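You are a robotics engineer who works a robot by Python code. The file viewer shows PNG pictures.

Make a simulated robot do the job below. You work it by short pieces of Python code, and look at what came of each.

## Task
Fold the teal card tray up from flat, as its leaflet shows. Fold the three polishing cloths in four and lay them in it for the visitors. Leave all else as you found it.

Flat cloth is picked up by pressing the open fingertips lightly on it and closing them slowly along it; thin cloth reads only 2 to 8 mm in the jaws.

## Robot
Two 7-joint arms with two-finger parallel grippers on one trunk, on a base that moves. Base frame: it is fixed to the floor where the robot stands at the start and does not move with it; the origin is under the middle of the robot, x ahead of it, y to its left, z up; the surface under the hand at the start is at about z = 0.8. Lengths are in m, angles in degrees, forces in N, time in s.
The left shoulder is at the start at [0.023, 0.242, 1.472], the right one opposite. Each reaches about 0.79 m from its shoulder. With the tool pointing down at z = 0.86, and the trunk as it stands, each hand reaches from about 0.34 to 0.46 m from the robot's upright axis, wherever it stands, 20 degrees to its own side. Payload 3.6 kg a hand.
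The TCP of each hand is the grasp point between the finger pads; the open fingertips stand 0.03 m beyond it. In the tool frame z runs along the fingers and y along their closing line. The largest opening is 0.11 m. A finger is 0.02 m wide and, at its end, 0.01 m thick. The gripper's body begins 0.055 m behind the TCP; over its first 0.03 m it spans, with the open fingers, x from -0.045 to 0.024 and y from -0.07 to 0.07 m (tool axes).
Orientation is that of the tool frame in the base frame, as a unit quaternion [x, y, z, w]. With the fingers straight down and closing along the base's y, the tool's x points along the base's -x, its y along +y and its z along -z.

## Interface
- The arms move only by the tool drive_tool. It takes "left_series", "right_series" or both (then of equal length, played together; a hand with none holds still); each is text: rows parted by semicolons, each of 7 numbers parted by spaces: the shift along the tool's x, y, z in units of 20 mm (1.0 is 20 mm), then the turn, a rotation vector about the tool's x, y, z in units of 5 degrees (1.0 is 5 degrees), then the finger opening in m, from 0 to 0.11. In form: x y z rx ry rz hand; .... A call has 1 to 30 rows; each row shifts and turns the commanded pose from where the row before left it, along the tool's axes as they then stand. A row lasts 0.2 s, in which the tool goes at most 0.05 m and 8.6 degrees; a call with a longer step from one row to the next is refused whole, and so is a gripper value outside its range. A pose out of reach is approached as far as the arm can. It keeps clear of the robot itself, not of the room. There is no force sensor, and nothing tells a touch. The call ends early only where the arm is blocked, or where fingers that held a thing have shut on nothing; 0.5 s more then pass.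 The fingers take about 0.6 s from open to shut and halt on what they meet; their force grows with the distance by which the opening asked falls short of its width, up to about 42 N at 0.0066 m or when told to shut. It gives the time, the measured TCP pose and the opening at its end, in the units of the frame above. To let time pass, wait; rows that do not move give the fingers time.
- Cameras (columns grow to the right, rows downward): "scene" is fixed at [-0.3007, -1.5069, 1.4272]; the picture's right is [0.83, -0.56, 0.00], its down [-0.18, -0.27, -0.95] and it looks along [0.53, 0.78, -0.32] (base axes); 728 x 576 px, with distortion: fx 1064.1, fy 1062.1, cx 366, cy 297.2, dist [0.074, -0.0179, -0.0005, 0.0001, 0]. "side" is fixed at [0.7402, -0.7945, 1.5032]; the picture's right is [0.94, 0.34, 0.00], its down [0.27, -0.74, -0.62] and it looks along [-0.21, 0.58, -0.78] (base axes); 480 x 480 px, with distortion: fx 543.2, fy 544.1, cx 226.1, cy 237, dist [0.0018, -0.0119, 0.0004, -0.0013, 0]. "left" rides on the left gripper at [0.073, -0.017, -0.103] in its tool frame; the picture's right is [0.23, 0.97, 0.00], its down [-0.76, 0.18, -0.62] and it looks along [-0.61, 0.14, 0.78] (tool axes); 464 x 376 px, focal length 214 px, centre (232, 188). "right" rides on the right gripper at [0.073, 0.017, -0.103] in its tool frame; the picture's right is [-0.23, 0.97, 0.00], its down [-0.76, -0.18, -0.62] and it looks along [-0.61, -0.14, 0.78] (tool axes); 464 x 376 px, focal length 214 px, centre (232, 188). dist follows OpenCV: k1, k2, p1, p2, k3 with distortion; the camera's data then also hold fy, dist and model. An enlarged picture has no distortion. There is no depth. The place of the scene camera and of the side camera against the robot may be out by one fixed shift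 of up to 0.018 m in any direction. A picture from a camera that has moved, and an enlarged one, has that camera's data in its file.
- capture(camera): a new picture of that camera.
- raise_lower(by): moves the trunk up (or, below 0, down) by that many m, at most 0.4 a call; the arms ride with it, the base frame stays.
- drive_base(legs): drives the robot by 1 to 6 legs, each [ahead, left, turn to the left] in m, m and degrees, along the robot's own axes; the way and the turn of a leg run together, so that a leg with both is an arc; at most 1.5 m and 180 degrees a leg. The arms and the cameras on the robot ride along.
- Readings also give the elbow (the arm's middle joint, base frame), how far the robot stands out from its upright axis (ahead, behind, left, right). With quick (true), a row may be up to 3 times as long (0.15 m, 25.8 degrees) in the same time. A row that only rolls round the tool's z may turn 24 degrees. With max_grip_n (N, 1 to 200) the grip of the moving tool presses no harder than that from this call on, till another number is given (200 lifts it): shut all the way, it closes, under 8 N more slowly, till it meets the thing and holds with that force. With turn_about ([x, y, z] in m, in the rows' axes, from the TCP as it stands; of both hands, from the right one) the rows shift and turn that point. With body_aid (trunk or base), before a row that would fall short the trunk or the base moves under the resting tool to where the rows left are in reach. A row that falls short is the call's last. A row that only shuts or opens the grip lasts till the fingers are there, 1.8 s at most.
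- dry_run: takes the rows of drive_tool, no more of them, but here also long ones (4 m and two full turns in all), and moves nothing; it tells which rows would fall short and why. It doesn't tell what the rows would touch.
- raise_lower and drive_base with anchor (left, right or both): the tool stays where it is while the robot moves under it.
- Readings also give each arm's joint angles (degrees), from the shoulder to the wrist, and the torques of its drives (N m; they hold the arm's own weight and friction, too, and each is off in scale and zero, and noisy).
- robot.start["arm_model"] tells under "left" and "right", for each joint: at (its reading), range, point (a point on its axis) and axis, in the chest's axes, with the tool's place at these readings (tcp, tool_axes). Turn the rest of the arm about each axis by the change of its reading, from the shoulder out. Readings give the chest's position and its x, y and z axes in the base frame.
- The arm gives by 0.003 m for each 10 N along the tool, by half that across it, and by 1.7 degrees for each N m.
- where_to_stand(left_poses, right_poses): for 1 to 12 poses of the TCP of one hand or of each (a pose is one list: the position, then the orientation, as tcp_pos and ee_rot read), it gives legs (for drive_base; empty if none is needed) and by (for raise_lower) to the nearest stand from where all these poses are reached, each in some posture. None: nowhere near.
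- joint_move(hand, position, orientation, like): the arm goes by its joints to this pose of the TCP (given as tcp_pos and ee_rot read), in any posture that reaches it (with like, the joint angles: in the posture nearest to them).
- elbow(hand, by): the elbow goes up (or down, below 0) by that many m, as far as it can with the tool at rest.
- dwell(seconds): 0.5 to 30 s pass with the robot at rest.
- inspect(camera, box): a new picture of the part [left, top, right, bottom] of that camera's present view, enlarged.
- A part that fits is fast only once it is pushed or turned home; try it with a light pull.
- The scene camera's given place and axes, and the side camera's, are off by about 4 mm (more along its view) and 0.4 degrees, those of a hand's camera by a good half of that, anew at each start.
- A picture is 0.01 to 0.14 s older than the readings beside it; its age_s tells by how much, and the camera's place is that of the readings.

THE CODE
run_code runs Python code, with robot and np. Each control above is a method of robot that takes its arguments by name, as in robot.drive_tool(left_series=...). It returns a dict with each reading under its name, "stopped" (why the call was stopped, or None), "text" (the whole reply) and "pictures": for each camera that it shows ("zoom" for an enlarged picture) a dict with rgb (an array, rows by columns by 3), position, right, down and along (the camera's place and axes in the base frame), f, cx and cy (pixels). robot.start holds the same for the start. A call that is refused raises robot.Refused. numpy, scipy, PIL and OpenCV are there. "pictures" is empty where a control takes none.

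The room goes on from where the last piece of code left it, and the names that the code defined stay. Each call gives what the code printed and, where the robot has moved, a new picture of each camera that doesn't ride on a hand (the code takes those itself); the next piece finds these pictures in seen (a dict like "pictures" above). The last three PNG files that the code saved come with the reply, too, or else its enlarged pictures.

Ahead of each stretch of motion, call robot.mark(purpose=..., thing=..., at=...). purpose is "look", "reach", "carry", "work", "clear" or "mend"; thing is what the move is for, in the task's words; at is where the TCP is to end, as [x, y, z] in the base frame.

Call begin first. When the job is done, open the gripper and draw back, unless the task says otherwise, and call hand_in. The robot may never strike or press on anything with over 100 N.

Request:
begin()

```text
The code runs in /workdir/runs/start0.
t: 0.0
left_tcp_pos: [0.2863, 0.0164, 0.9483]
left_ee_rot: [0.0, 1.0, 0.0, 0.003]
left_finger_gap: 0.11
left_joint angles: [5.0, -2.7, -41.6, 85.7, 36.5, -110.3, 77.4]
left_joint torques: [6.84, -5.18, 0.6, 5.82, 0.06, -0.04, 0.1]
left_elbow: [0.069, 0.208, 1.164]
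right_tcp_pos: [0.3575, -0.3159, 1.0092]
right_ee_rot: [0.001, 1.0, -0.001, 0.002]
right_finger_gap: 0.11
right_joint angles: [6.8, -5.1, 18.4, 98.3, 127.2, 128.3, 114.8]
right_joint torques: [8.41, 0.76, -0.99, 6.32, -0.06, 0.09, 0.08]
right_elbow: [0.0849, -0.223, 1.1649]
trunk travel left (down, up): [-0.585, 0.178]
robot x, y, heading: [0.0012, -0.0036, -0.0]
stands out: [0.41, 0.27, 0.3, 0.38]
chest position: [0.0038, -0.0, 1.4717]
chest axes: [[1.0, 0.0, -0.0091], [0.0, 1.0, 0.0001], [0.0091, -0.0001, 1.0]]
at 0 s; pictures: scene, side
```

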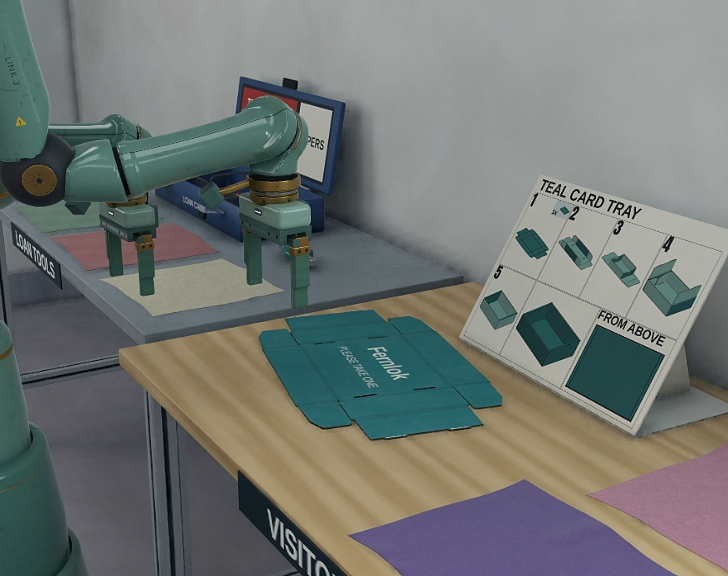

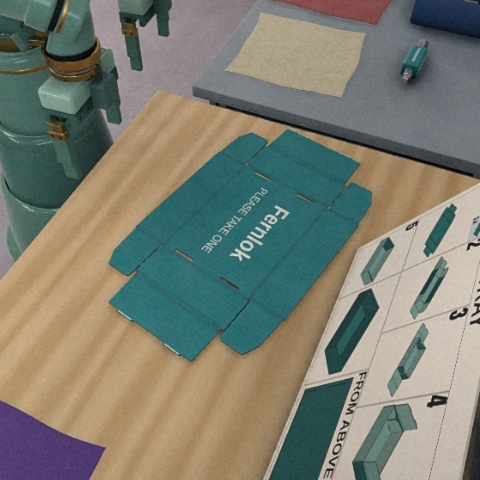

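```python
from PIL import Image
import cv2
print(robot.start.keys())
print(robot.start['arm_model'])
def save(p,name):
    Image.fromarray(p['rgb']).save(name)
r=robot.inspect(camera='scene',box=[450,160,728,450]); save(r['pictures']['zoom'],'a.png')
print({k:(v if k!='rgb' else v.shape) for k,v in r['pictures']['zoom'].items()})
r=robot.inspect(camera='scene',box=[245,280,520,460]); save(r['pictures']['zoom'],'b.png')
r=robot.inspect(camera='side',box=[90,110,390,380]); save(r['pictures']['zoom'],'c.png')
```

```text
dict_keys(['stopped', 'text', 't', 'left_tcp_pos', 'left_ee_rot', 'left_finger_gap', 'left_joint angles', 'left_joint torques', 'left_elbow', 'right_tcp_pos', 'right_ee_rot', 'right_finger_gap', 'right_joint angles', 'right_joint torques', 'right_elbow', 'trunk travel left (down, up)', 'robot x, y, heading', 'stands out', 'chest position', 'chest axes', 'pictures', 'arm_model'])
{'left': {'at': [5.02, -2.68, -41.58, 85.66, 36.54, -110.33, 77.37], 'range': [[-66.0, 170.0], [-23.0, 147.0], [-147.0, 147.0], [2.0, 144.0], [-164.0, 164.0], [-164.0, 164.0], [-172.0, 172.0]], 'point': [[0.0196, 0.1738, 0.0002], [0.0196, 0.2418, 0.0002], [0.0278, 0.2375, -0.0929], [0.0686, 0.2079, -0.3074], [0.1384, 0.1467, -0.3346], [0.2847, 0.0166, -0.3305], [0.2854, 0.0165, -0.3855]], 'axis': [[0.0, -1.0, 0.0001], [0.9961, 0.0, 0.0878], [-0.0877, 0.0469, 0.995], [-0.6642, -0.7472, -0.0233], [-0.7469, 0.6646, -0.0211], [-0.8518, -0.1892, 0.4885], [-0.0139, 0.0006, 0.9999]], 'slides': [False, False, False, False, False, False, False], 'tcp': [0.2873, 0.0165, -0.5204], 'tool_axes': [[-0.9999, -0.0002, -0.0139], [-0.0002, 1.0, -0.0006], [0.0139, -0.0006, -0.9999]]}, 'right': {'at': [6.75, -5.06, 18.39, 98.34, 127.16, 128.3, 114.83], 'range': [[-66.0, 170.0], [-23.0, 147.0], [-147.0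, 147.0], [2.0, 144.0], [-164.0, 164.0], [-164.0, 164.0], [-172.0, 172.0]], 'point': [[0.0196, -0.1736, 0.0003], [0.0196, -0.2416, 0.0003], [0.0306, -0.2333, -0.0923], [0.0838, -0.2232, -0.3059], [0.1759, -0.2519, -0.3132], [0.3558, -0.3153, -0.2688], [0.3565, -0.3153, -0.3238]], 'axis': [[0.0, -1.0, 0.0001], [-0.993, 0.0, -0.1178], [0.1174, 0.0882, -0.9892], [-0.3034, -0.9452, -0.1203], [0.9186, -0.3237, 0.2268], [0.793, 0.3612, -0.4907], [0.0127, -0.0016, -0.9999]], 'slides': [False, False, False, False, False, False, False], 'tcp': [0.3582, -0.3156, -0.4587], 'tool_axes': [[-0.9999, 0.0022, -0.0127], [0.0022, 1.0, -0.0016], [0.0127, -0.0016, -0.9999]]}}
{'position': array([-0.3007, -1.5069,  1.4272]), 'right': array([ 0.8267, -0.5627,  0.    ]), 'down': array([-0.1821, -0.2675, -0.9462]), 'along': array([ 0.5324,  0.7822, -0.3236]), 'f': 2108.7, 'cx': -16.5, 'cy': 271.9, 'age_s': 0.092, 'rgb': (575, 728, 3)}
at 0 s; pictures: a.png, b.png, c.png
```

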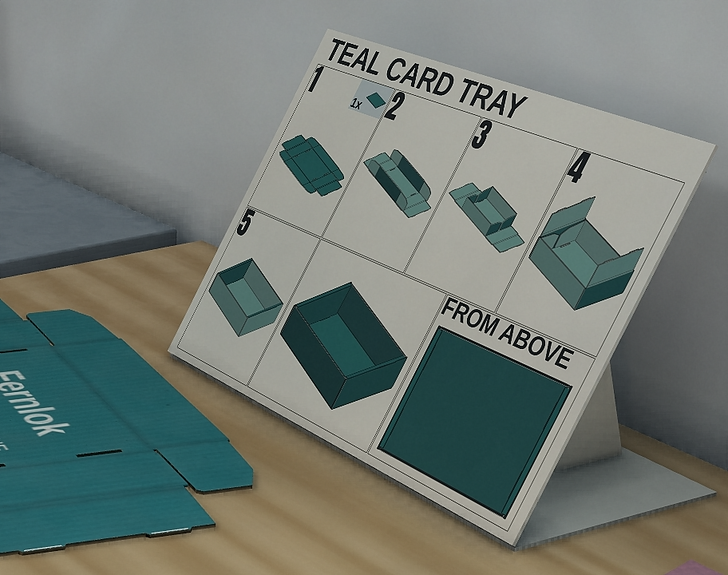

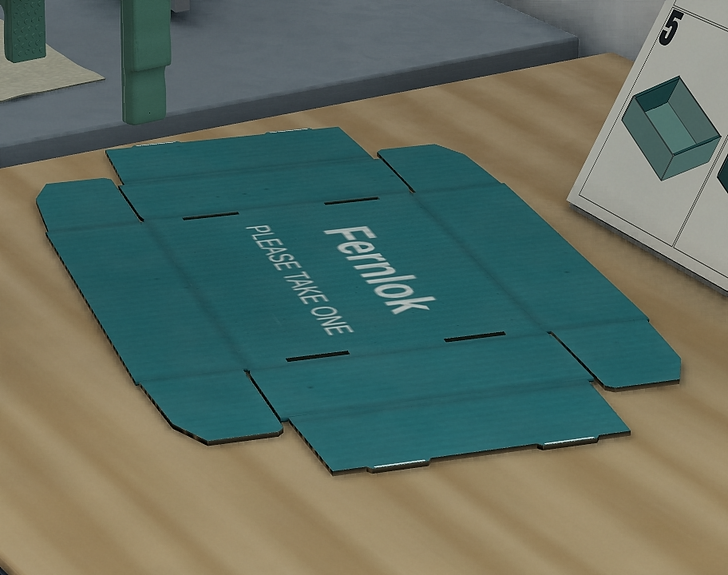

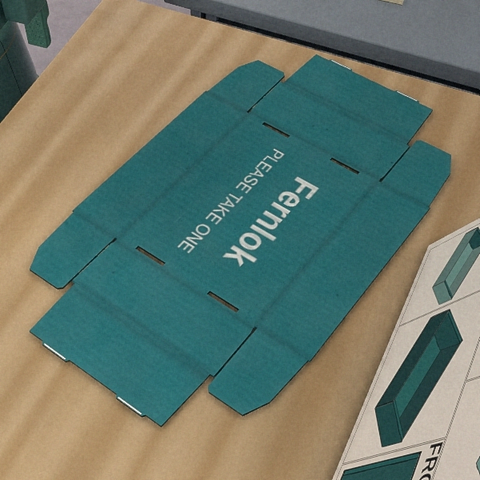

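```python
r=robot.inspect(camera='scene',box=[500,190,640,300]); save(r['pictures']['zoom'],'a.png')
r=robot.inspect(camera='scene',box=[590,225,728,335]); save(r['pictures']['zoom'],'b.png')
r=robot.inspect(camera='scene',box=[0,60,360,345]); save(r['pictures']['zoom'],'c.png')
```

```text
at 0 s; pictures: a.png, b.png, c.png
```

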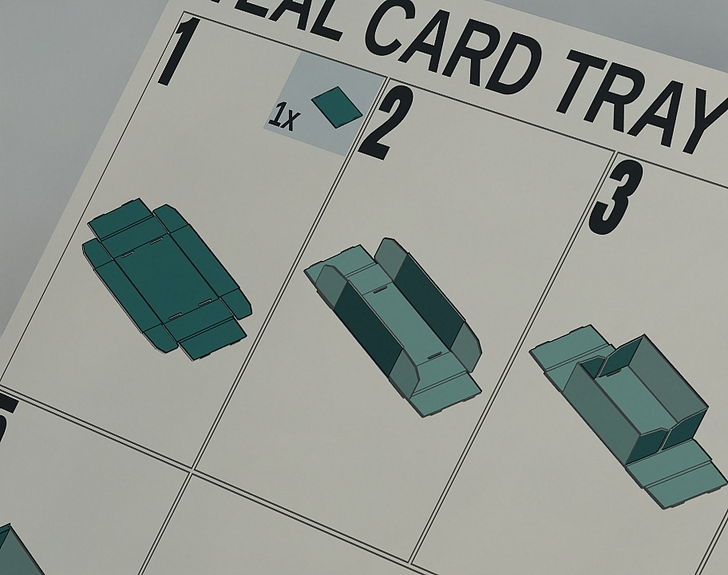

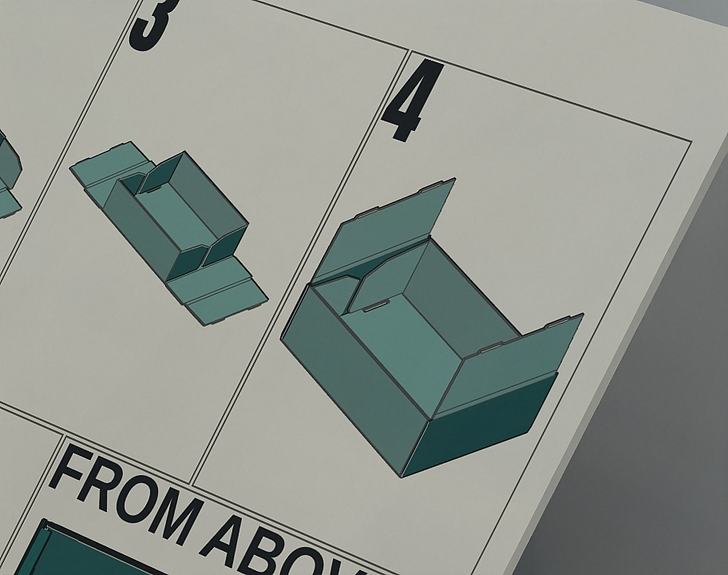

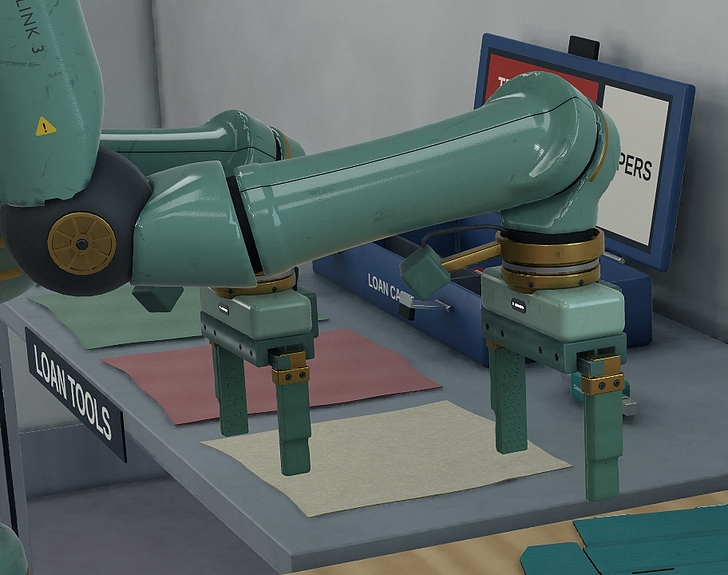

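```python
for c in ['left','right']:
    r=robot.capture(camera=c); p=r['pictures'][c]; Image.fromarray(p['rgb']).resize((928,752),Image.LANCZOS).save(c+'.png')
    print({k:(v if k!='rgb' else v.shape) for k,v in p.items()})
r=robot.inspect(camera='scene',box=[230,400,728,576]); save(r['pictures']['zoom'],'c.png')
print(robot.start['pictures']['scene'].keys())
```

```text
{'position': array([ 2.1260e-01, -7.0000e-04,  1.0498e+00]), 'right': array([-0.2277,  0.9737,  0.    ]), 'down': array([0.7588, 0.1773, 0.6267]), 'along': array([ 0.6102,  0.1427, -0.7793]), 'f': 213.8, 'cx': 232.0, 'cy': 188.0, 'age_s': 0.098, 'rgb': (376, 464, 3)}
{'position': array([ 0.2849, -0.2989,  1.1133]), 'right': array([2.288e-01, 9.735e-01, 6.000e-04]), 'down': array([ 0.7594, -0.179 ,  0.6255]), 'along': array([ 0.609 , -0.1427, -0.7802]), 'f': 213.8, 'cx': 232.0, 'cy': 188.0, 'age_s': 0.105, 'rgb': (376, 464, 3)}
dict_keys(['position', 'right', 'down', 'along', 'f', 'cx', 'cy', 'fy', 'dist', 'model', 'age_s', 'rgb'])
at 0 s; pictures: left.png, right.png, c.png
```

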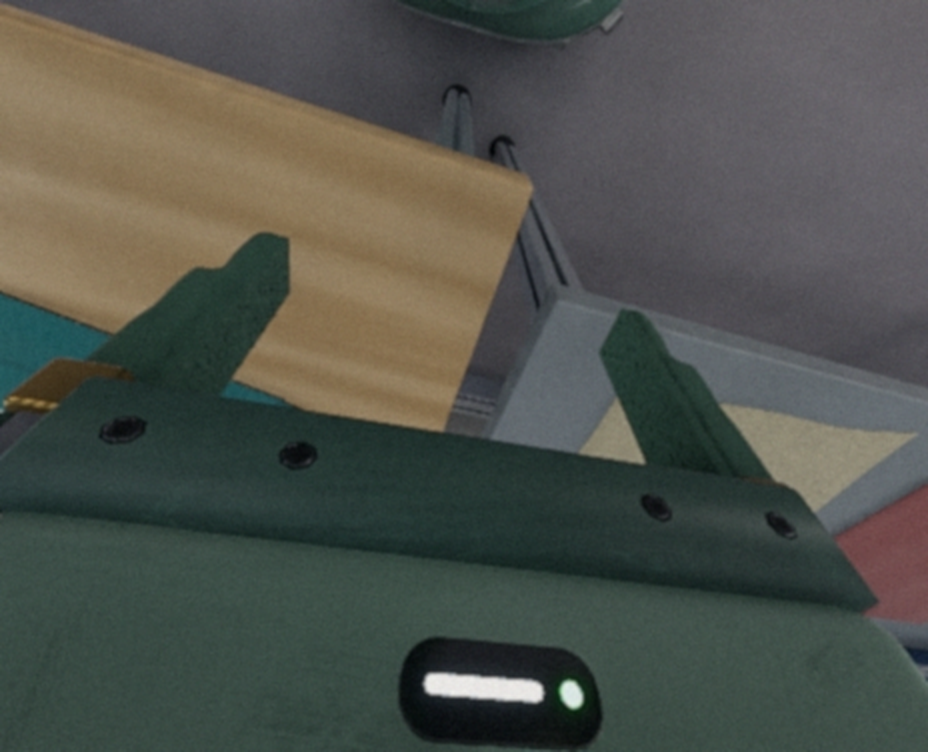

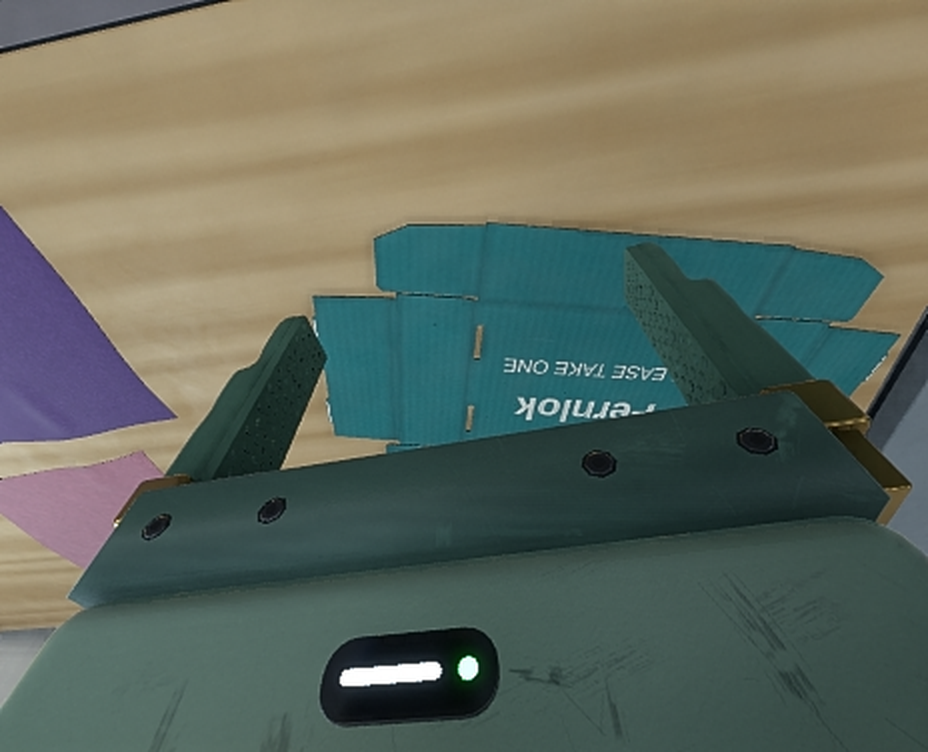

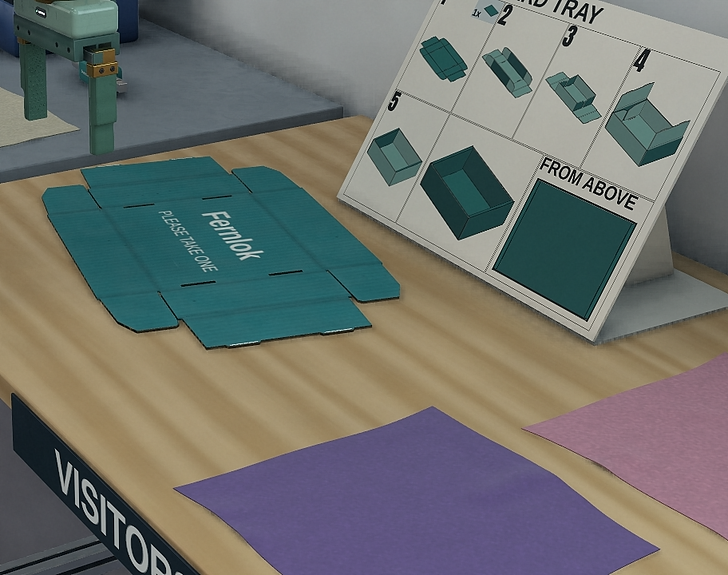

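```python
r=robot.inspect(camera='scene',box=[150,60,360,240]); save(r['pictures']['zoom'],'a.png')
r=robot.inspect(camera='side',box=[190,0,480,180]); save(r['pictures']['zoom'],'b.png')
r=robot.inspect(camera='right',box=[0,60,160,330]); save(r['pictures']['zoom'],'c.png')
```

```text
at 0 s; pictures: a.png, b.png, c.png
```

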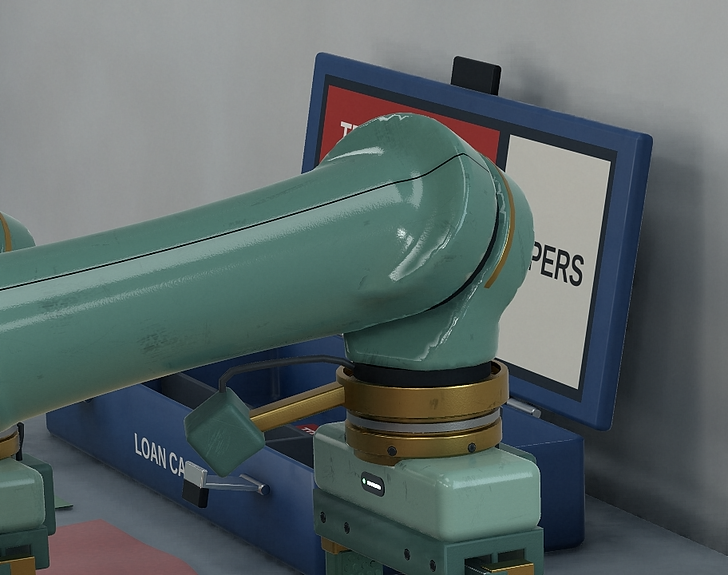

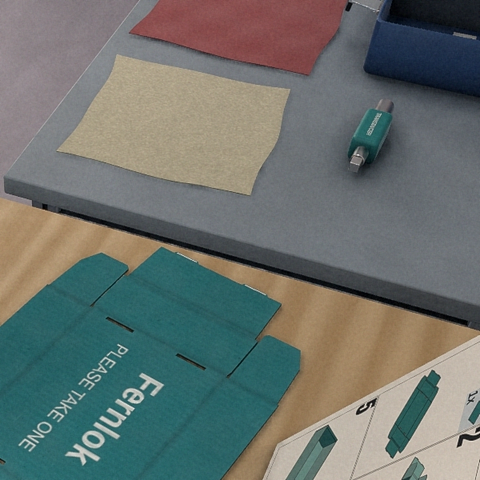

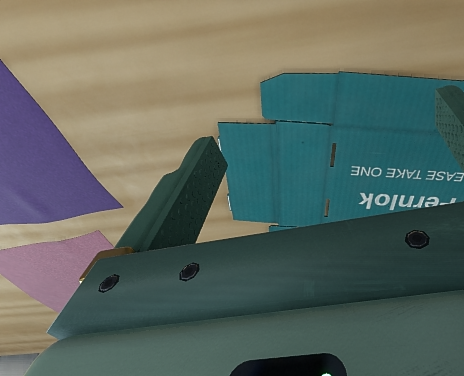

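```python
from scipy.spatial.transform import Rotation as Rot
from scipy.optimize import least_squares
np.set_printoptions(precision=4,suppress=True,linewidth=160)
def ray(p,u,v):
    fy=p.get('fy',p['f'])
    if p.get('dist') is not None:
        K=np.array([[p['f'],0,p['cx']],[0,fy,p['cy']],[0,0,1]])
        x,y=cv2.undistortPoints(np.array([[[u,v]]],float),K,np.array(p['dist'],float))[0,0]
    else:
        x,y=(u-p['cx'])/p['f'],(v-p['cy'])/fy
    d=x*np.array(p['right'])+y*np.array(p['down'])+np.array(p['along'])
    return np.array(p['position'],float),d/np.linalg.norm(d)
def onz(p,u,v,z):
    o,d=ray(p,u,v); return o+d*(z-o[2])/d[2]
def proj(p,P):
    P=np.atleast_2d(P)-np.array(p['position'])
    x=P@np.array(p['right']);y=P@np.array(p['down']);z=P@np.array(p['along'])
    x=x/z;y=y/z
    if p.get('dist') is not None:
        k1,k2,p1,p2,k3=p['dist'];r2=x*x+y*y
        s=1+k1*r2+k2*r2**2+k3*r2**3
        x,y=x*s+2*p1*x*y+p2*(r2+2*x*x),y*s+p1*(r2+2*y*y)+2*p2*x*y
    return np.stack([x*p['f']+p['cx'],y*p.get('fy',p['f'])+p['cy']],1)
def tri(obs):
    A=np.zeros((3,3));b=np.zeros(3)
    rs=[ray(*o) for o in obs]
    for o,d in rs:
        M=np.eye(3)-np.outer(d,d);A+=M;b+=M@o
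    P=np.linalg.solve(A,b)
    return P,[np.linalg.norm(np.cross(P-o,d)) for o,d in rs]
def ortho(p,x0,x1,y0,y1,z,res=0.0005):
    # top view: up = +x, left = +y
    xs=np.arange(x1,x0,-res);ys=np.arange(y1,y0,-res)
    X,Y=np.meshgrid(xs,ys,indexing='ij')
    uv=proj(p,np.stack([X.ravel(),Y.ravel(),np.full(X.size,z)],1)).reshape(X.shape+(2,)).astype(np.float32)
    return cv2.remap(p['rgb'],uv[...,0],uv[...,1],cv2.INTER_CUBIC)
def grid(im,x0,x1,y0,y1,res=0.0005,step=0.05):
    im=im.copy()
    for x in np.arange(np.ceil(x0/step)*step,x1,step):
        r=int(round((x1-x)/res)); cv2.line(im,(0,r),(12,r),(255,255,0),1); cv2.putText(im,'%.2f'%x,(14,r+4),0,0.4,(255,255,0),1)
        for y in np.arange(np.ceil(y0/step)*step,y1,step):
            c=int(round((y1-y)/res)); cv2.drawMarker(im,(c,r),(255,0,0),cv2.MARKER_CROSS,5,1)
    for y in np.arange(np.ceil(y0/step)*step,y1,step):
        c=int(round((y1-y)/res)); cv2.putText(im,'%.2f'%y,(c-18,12),0,0.4,(255,255,0),1)
    return im
def zoom(c,box):
    return robot.inspect(camera=c,box=box)['pictures']['zoom']
Zs=zoom('scene',[250,290,510,450]); Zd=zoom('side',[100,110,380,380]); Zr=zoom('right',[140,90,464,250])
for p,n in [(Zs,'a'),(Zd,'b'),(Zr,'c')]:
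    im=grid(ortho(p,0.25,0.65,-0.60,-0.05,0.80),0.25,0.65,-0.60,-0.05); Image.fromarray(im).save(n+'.png')
```

```text
at 0 s; pictures: a.png, b.png, c.png
```

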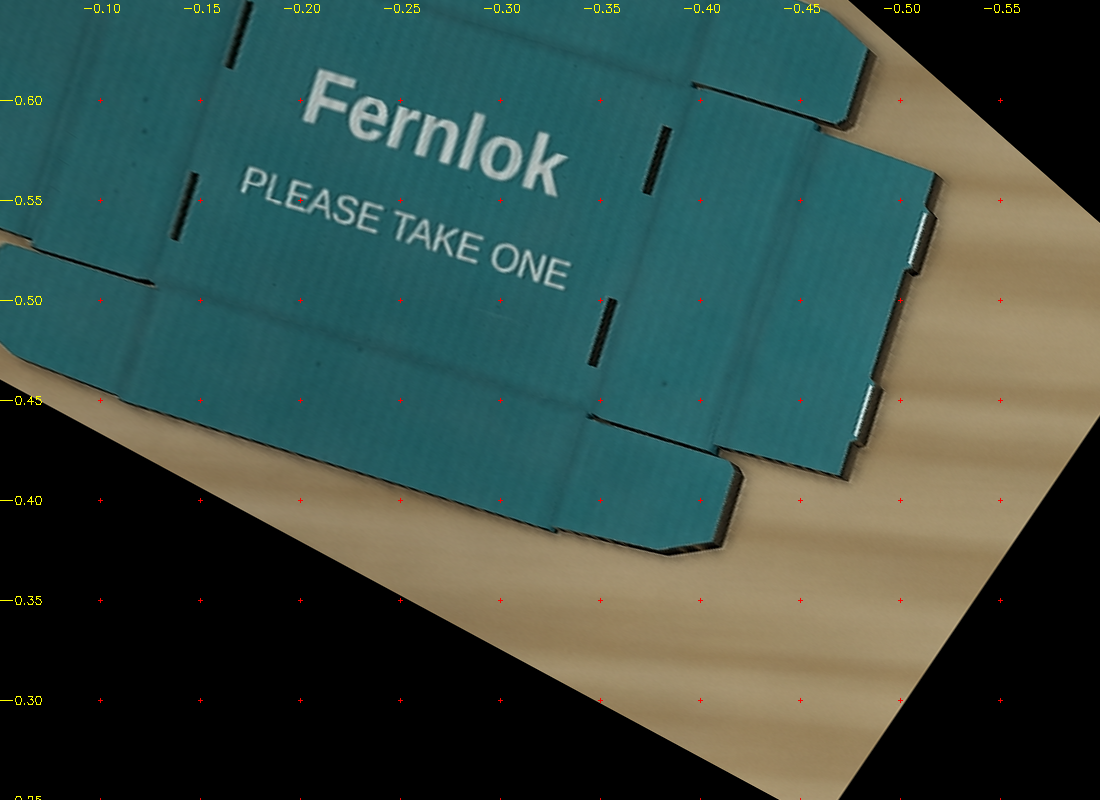

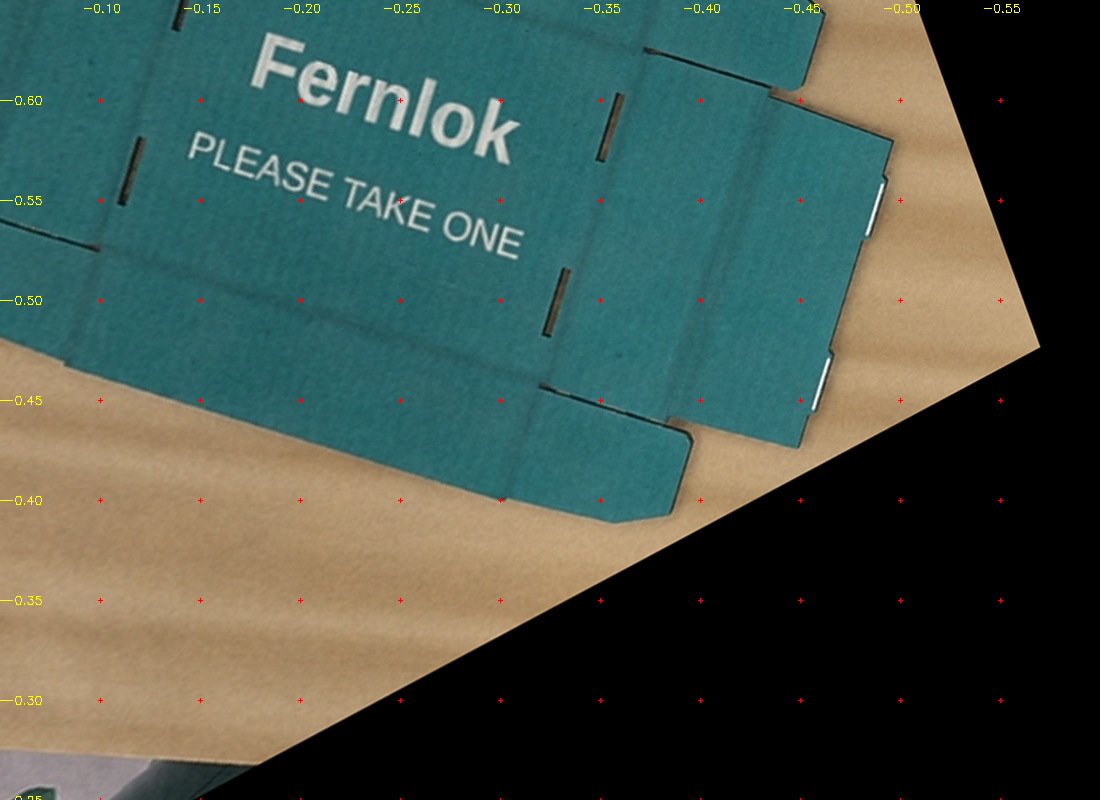

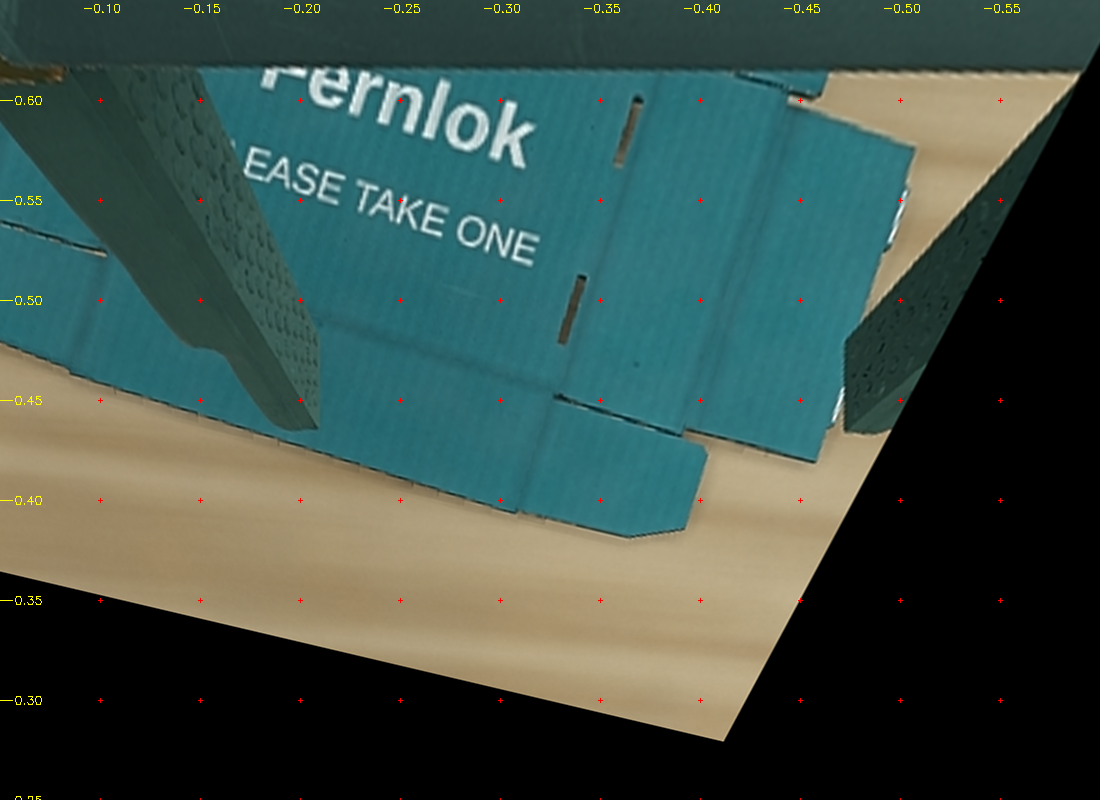

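```python
save(zoom('scene',[290,375,400,450]),'a.png')
save(zoom('scene',[420,370,520,440]),'b.png')
save(zoom('scene',[230,235,330,315]),'c.png')
```

```text
at 0 s; pictures: a.png, b.png, c.png
```

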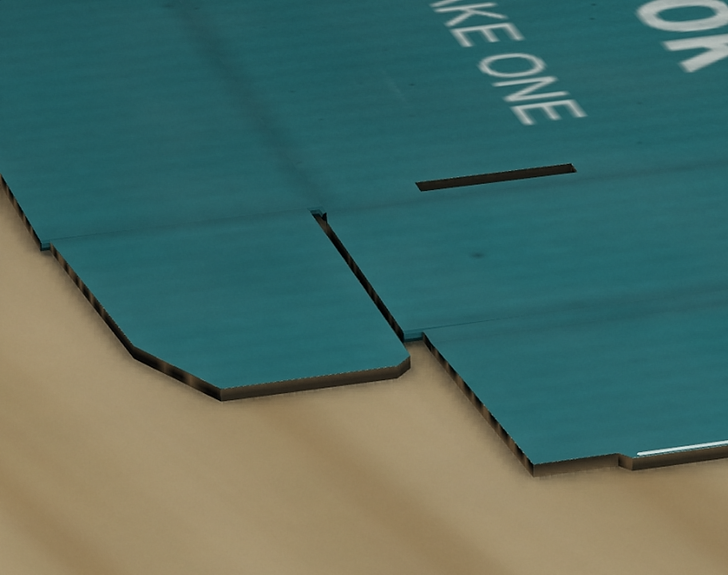

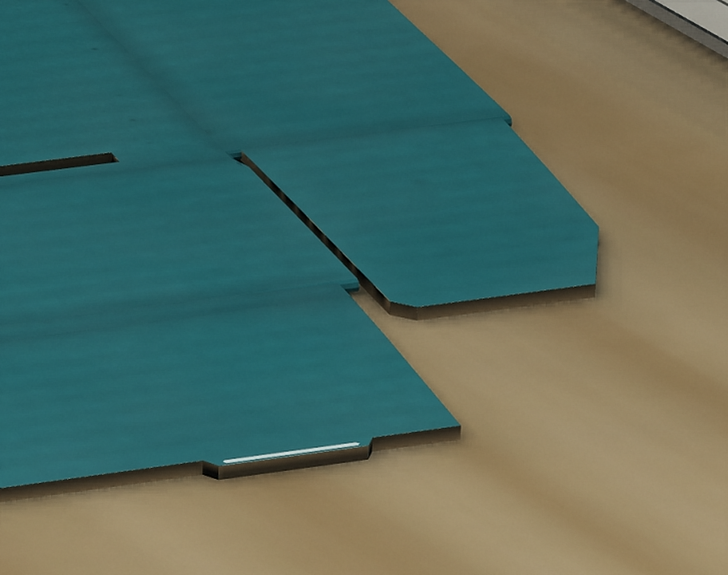

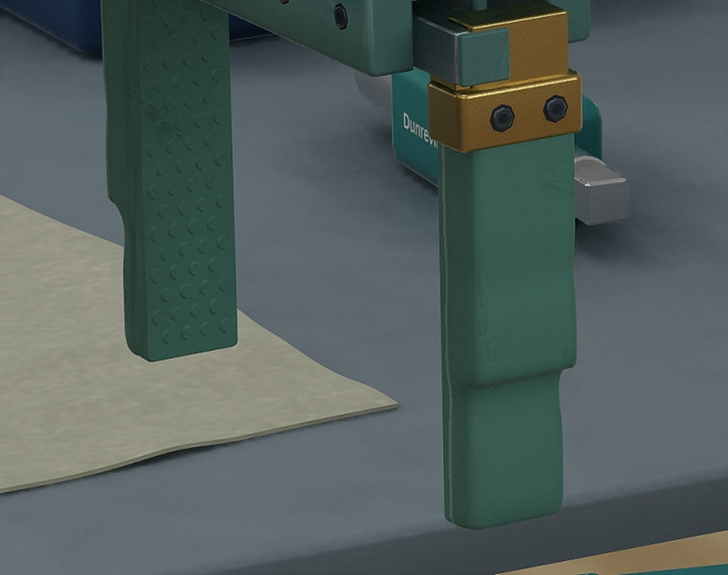

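```python
st=robot.start
def pose(r,h): return np.array(r[h+'_tcp_pos']),Rot.from_quat(r[h+'_ee_rot'])
def finger_edges(P,R,gap):
    E=[]
    for s in (1,-1):
        c=[(x,s*(gap/2+y),z) for z in (0.03,0.0) for x,y in ((-.01,0),(.01,0),(.01,.01),(-.01,.01))]
        c=P+R.apply(np.array(c))
        for i in range(4):
            E+= [(c[i],c[(i+1)%4]),(c[i],c[i+4])]
    return E
def draw(p,E,col=(255,0,0),im=None):
    im=p['rgb'].copy() if im is None else im
    for a,b in E:
        uv=proj(p,np.array([a,b]))
        if np.abs(uv).max()<1e4: cv2.line(im,tuple(np.round(uv[0]*16).astype(int)),tuple(np.round(uv[1]*16).astype(int)),col,1,cv2.LINE_AA,4)
    return im
E=finger_edges(*pose(st,'left'),0.11)+finger_edges(*pose(st,'right'),0.11)
F1=zoom('scene',[215,230,335,325]);F2=zoom('scene',[70,220,190,315]);F3=zoom('side',[40,10,220,190])
for p,n in [(F1,'a'),(F2,'b'),(F3,'c')]:
    im=draw(p,E)
    if n=='c': im=cv2.resize(im,None,fx=2,fy=2,interpolation=cv2.INTER_CUBIC)
    Image.fromarray(im).save(n+'.png')
```

```text
at 0 s; pictures: a.png, b.png, c.png
```

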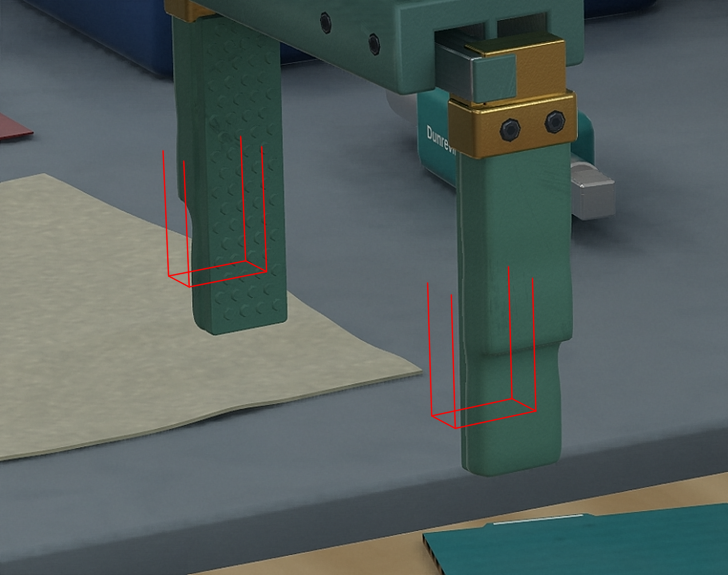

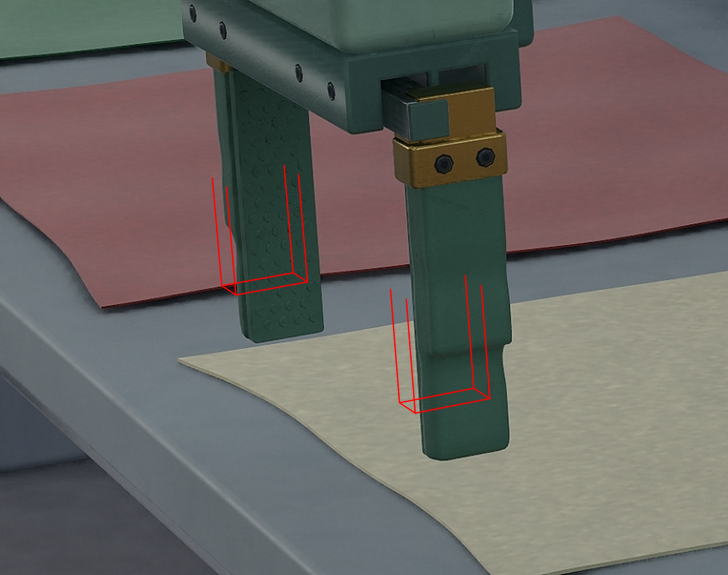

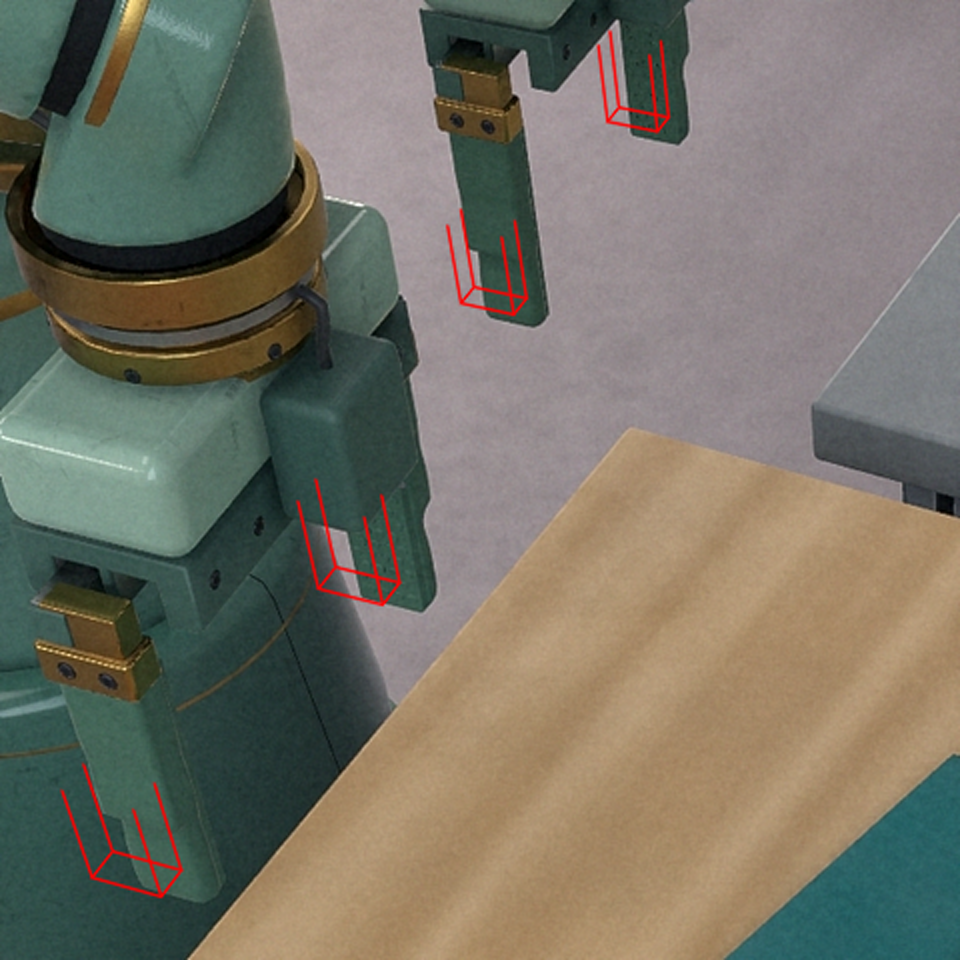

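```python
X0,X1,Y0,Y1=0.33,0.80,-0.58,0.08
O={n:cv2.cvtColor(ortho(p,X0,X1,Y0,Y1,0.80),cv2.COLOR_RGB2GRAY).astype(np.float32) for n,p in [('scene',Zs),('side',Zd),('right',Zr)]}
def o2w(c,r,z=0.8,res=0.0005): return np.array([X1-r*res,Y1-c*res,z])
def w2o(P,res=0.0005): return (Y1-P[1])/res,(X1-P[0])/res
feats=[(0.499,-0.328),(0.586,-0.355),(0.564,-0.116),(0.651,-0.143),(0.62,-0.187),(0.585,-0.30),(0.575,-0.155),(0.53,-0.30),(0.547,-0.24),(0.60,-0.25)]
OBS=[]
for i,f in enumerate(feats):
    c,r=[int(round(a)) for a in w2o(f)]
    T=O['side'][r-36:r+37,c-30:c+31]
    row={'side':o2w(c,r)}
    for n,off in [('scene',(-0.016,-0.024)),('right',(-0.003,-0.007))]:
        c2,r2=[int(round(a)) for a in w2o(np.array(f)+off)]
        S=O[n][r2-56:r2+57,c2-50:c2+51]
        M=cv2.matchTemplate(S,T,cv2.TM_CCOEFF_NORMED); _,mv,_,ml=cv2.minMaxLoc(M)
        if mv>0.6: row[n]=o2w(c2+ml[0]-20,r2+ml[1]-20)
        print(i,n,round(mv,2),o2w(c2+ml[0]-20,r2+ml[1]-20)-row['side'])
    OBS.append(row)
```

```text
0 scene 0.86 [-0.015  -0.0235  0.    ]
0 right 0.83 [-0.0035 -0.008   0.    ]
1 scene 0.8 [-0.0165 -0.0235  0.    ]
1 right 0.66 [-0.0005 -0.0095  0.    ]
2 scene 0.87 [-0.0175 -0.0275  0.    ]
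2 right 0.19 [-0.0025 -0.0045  0.    ]
3 scene 0.9 [-0.019  -0.0275  0.    ]
3 right 0.12 [ 0.001 -0.001  0.   ]
4 scene 0.98 [-0.018  -0.0255  0.    ]
4 right 0.5 [-0.001 -0.005  0.   ]
5 scene 0.99 [-0.0165 -0.024   0.    ]
5 right 0.98 [-0.0015 -0.0075  0.    ]
6 scene 0.96 [-0.0175 -0.026   0.    ]
6 right 0.38 [-0.0045 -0.015   0.    ]
7 scene 0.97 [-0.0155 -0.0235  0.    ]
7 right 0.96 [-0.0025 -0.0075  0.    ]
8 scene 0.97 [-0.0165 -0.0245  0.    ]
8 right 0.96 [-0.002 -0.006  0.   ]
9 scene 0.98 [-0.017  -0.0245  0.    ]
9 right 0.97 [-0.001  -0.0065  0.    ]
at 0 s; pictures: none, as the robot has not moved
```

```python
def corr(p,dp,dr):
    q=dict(p);R=Rot.from_rotvec(dr)
    q['position']=np.array(p['position'])+dp
    for k in('right','down','along'): q[k]=R.apply(np.array(p[k]))
    return q
PZ={'scene':Zs,'side':Zd,'right':Zr}
for i in (1,): OBS[i].pop('right',None)
PO=[(i,n,proj(PZ[n],row[n])[0]) for i,row in enumerate(OBS) for n in row]
def tip(h,x,y):
    P,R=pose(st,h); return P+R.apply([x,y,0.03])
# (pic,cam,hand,model pixel shift)
FO=[(F1,'scene','right',0.055,(21,49)),(F1,'scene','right',-0.06,(24,51)),(F2,'scene','left',0.055,(18,49)),(F2,'scene','left',-0.06,(19,50)),
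    (F3,'side','right',0.055,(20,3.5)),(F3,'side','right',-0.06,(21.5,3.5)),(F3,'side','left',0.055,(11.5,6)),(F3,'side','left',-0.06,(12,6))]
def unpack(x):
    return dict(sh=x[0:3],scene=(x[0:3]+x[3:6],x[6:9]),side=(x[0:3]+x[9:12],x[12:15]),right=(x[15:18]+x[21:24],x[18:21]),hr=x[21:24],hl=x[24:27],z=x[27],pts=x[28:].reshape(-1,2))
def res(x):
    U=unpack(x);r=[x[0:3]/0.01,x[3:6]/0.003,x[6:9]/0.004,x[9:12]/0.003,x[12:15]/0.004,x[15:18]/0.0015,x[18:21]/0.0025,x[21:24]/0.002,x[24:27]/0.002]
    for i,n,uv in PO:
        r.append((proj(corr(PZ[n],*U[n]),np.r_[U['pts'][i],U['z']])[0]-uv)/0.7)
    for p,n,h,y,s in FO:
        P=tip(h,0,y); r.append((proj(corr(p,*U[n]),P+U['h'+h[0]])[0]-proj(p,P)[0]-s)/2)
    return np.concatenate(r)
x0=np.r_[np.zeros(27),0.8,np.array(feats).ravel()]
sol=least_squares(res,x0,x_scale=0.001);U=unpack(sol.x);print(sol.cost);print(U)
J=sol.jac;print('sd z',np.sqrt(np.linalg.inv(J.T@J)[27,27]))
CAL={n:U[n] for n in('scene','side')}
def cz(c,box):
    p=zoom(c,box); return corr(p,*CAL[c]) if c in CAL else p
ZB=U['z']
for p,n in [(corr(Zs,*CAL['scene']),'a'),(corr(Zd,*CAL['side']),'b')]:
    Image.fromarray(grid(ortho(p,X0,X1,Y0,Y1,ZB),X0,X1,Y0,Y1)).save(n+'.png')
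```

```text
5.236531183662662
{'sh': array([-0.0059, -0.002 ,  0.0066]), 'scene': (array([-0.0069,  0.0005,  0.0073]), array([ 0.0024, -0.0038, -0.0007])), 'side': (array([-0.0054, -0.0047,  0.0064]), array([-0.0011,  0.0005,  0.0015])), 'right': (array([-0.    ,  0.0022, -0.0007]), array([0.0009, 0.0014, 0.0012])), 'hr': array([0.0009, 0.001 , 0.    ]), 'hl': array([-0.0007, -0.0009, -0.0003]), 'z': np.float64(0.8039333205155077), 'pts': array([[ 0.492 , -0.3328],
       [ 0.5792, -0.3597],
       [ 0.5567, -0.1201],
       [ 0.6439, -0.147 ],
       [ 0.6128, -0.1906],
       [ 0.5782, -0.3044],
       [ 0.5676, -0.1587],
       [ 0.523 , -0.3044],
       [ 0.5398, -0.244 ],
       [ 0.5931, -0.2541]])}
sd z 0.001744395917444233
at 0 s; pictures: a.png, b.png
```

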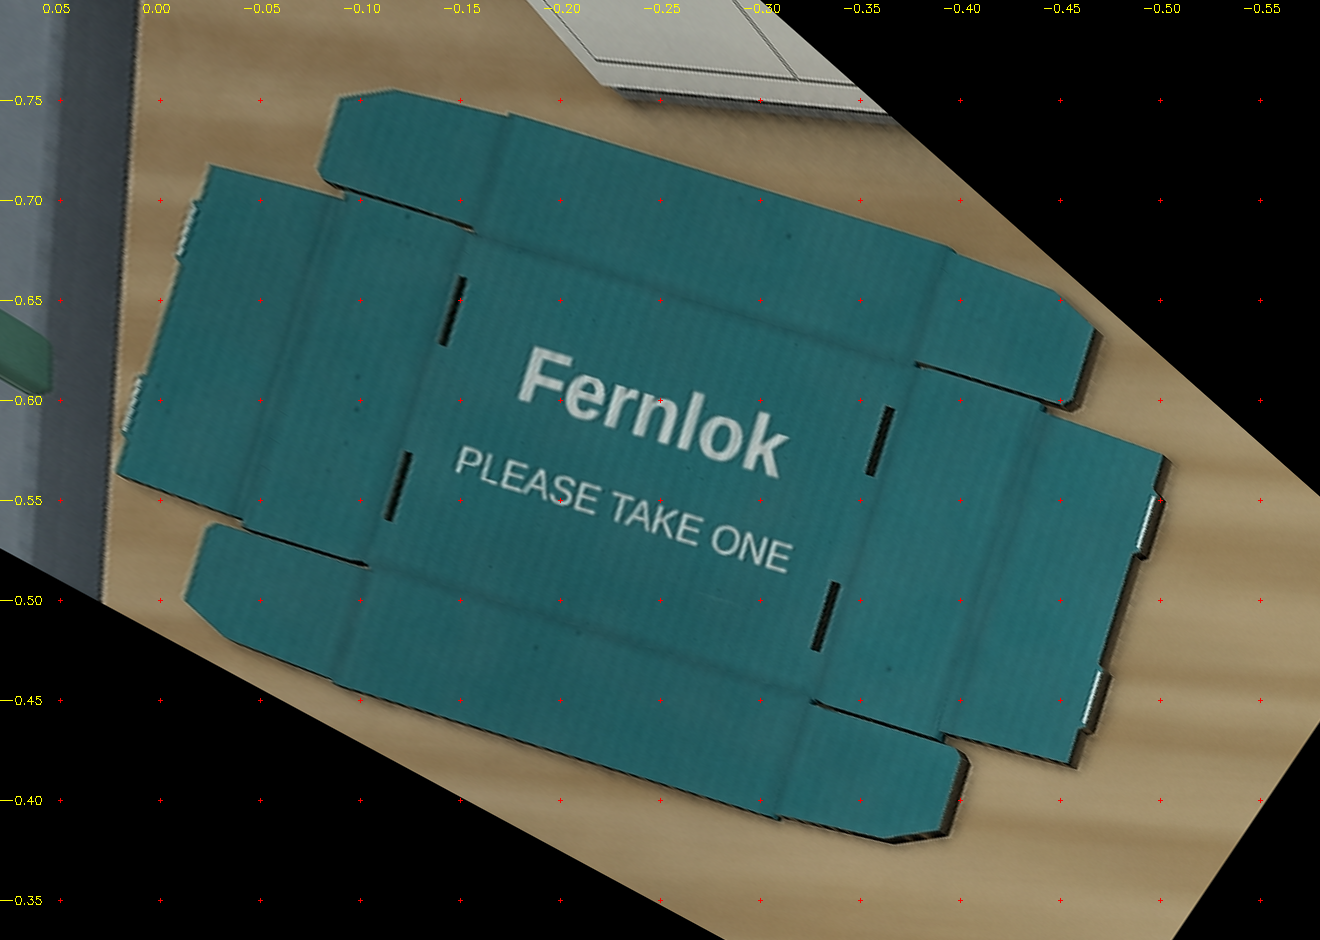

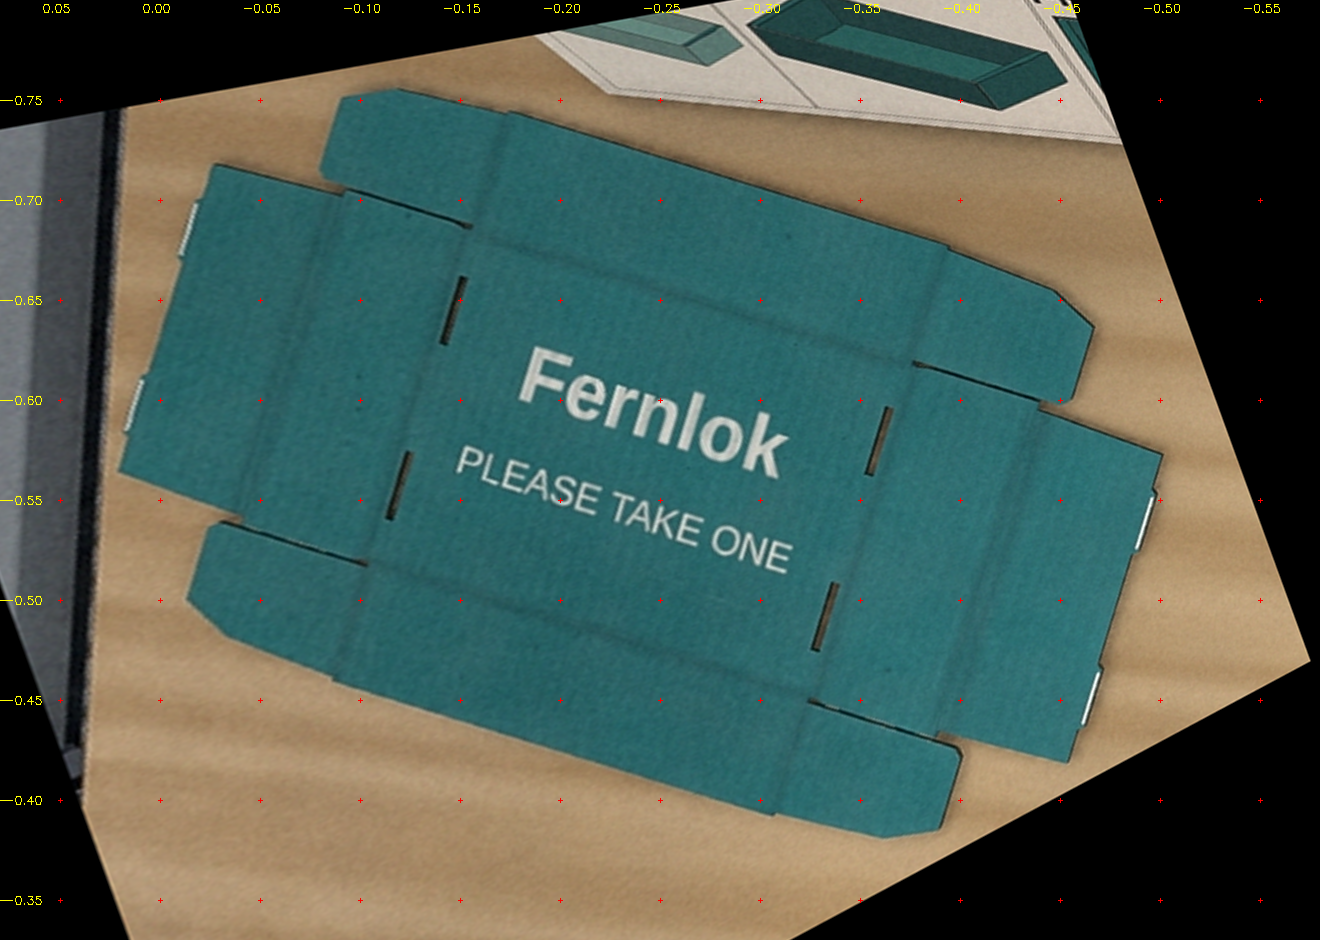

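```python
def frame(cx,cy,yaw):
    a=np.radians(yaw); return np.array([cx,cy,0.]),np.array([np.cos(a),np.sin(a),0]),np.array([-np.sin(a),np.cos(a),0])
def bortho(p,B,z,a0=-0.17,a1=0.17,b0=-0.27,b1=0.27,res=0.0004,step=0.02):
    C,ea,eb=frame(*B)
    A,Bb=np.meshgrid(np.arange(a1,a0,-res),np.arange(b1,b0,-res),indexing='ij')
    P=C+A.reshape(-1,1)*ea+Bb.reshape(-1,1)*eb+[0,0,z]
    uv=proj(p,P).reshape(A.shape+(2,)).astype(np.float32)
    im=cv2.remap(p['rgb'],uv[...,0],uv[...,1],cv2.INTER_CUBIC)
    return grid(im,a0,a1,b0,b1,res,step) if step else im
B=(0.568,-0.240,-16.9)
Image.fromarray(bortho(corr(Zd,*CAL['side']),B,ZB)).save('a.png')
S0=corr(st['pictures']['scene'],*CAL['scene'])
Image.fromarray(grid(ortho(S0,0.1,1.1,-1.2,0.9,0.801,0.0015),0.1,1.1,-1.2,0.9,0.0015,0.1)).save('b.png')
S1=corr(st['pictures']['side'],*CAL['side'])
Image.fromarray(grid(ortho(S1,0.1,1.1,-1.2,0.9,0.801,0.0015),0.1,1.1,-1.2,0.9,0.0015,0.1)).save('c.png')
```

```text
at 0 s; pictures: a.png, b.png, c.png
```

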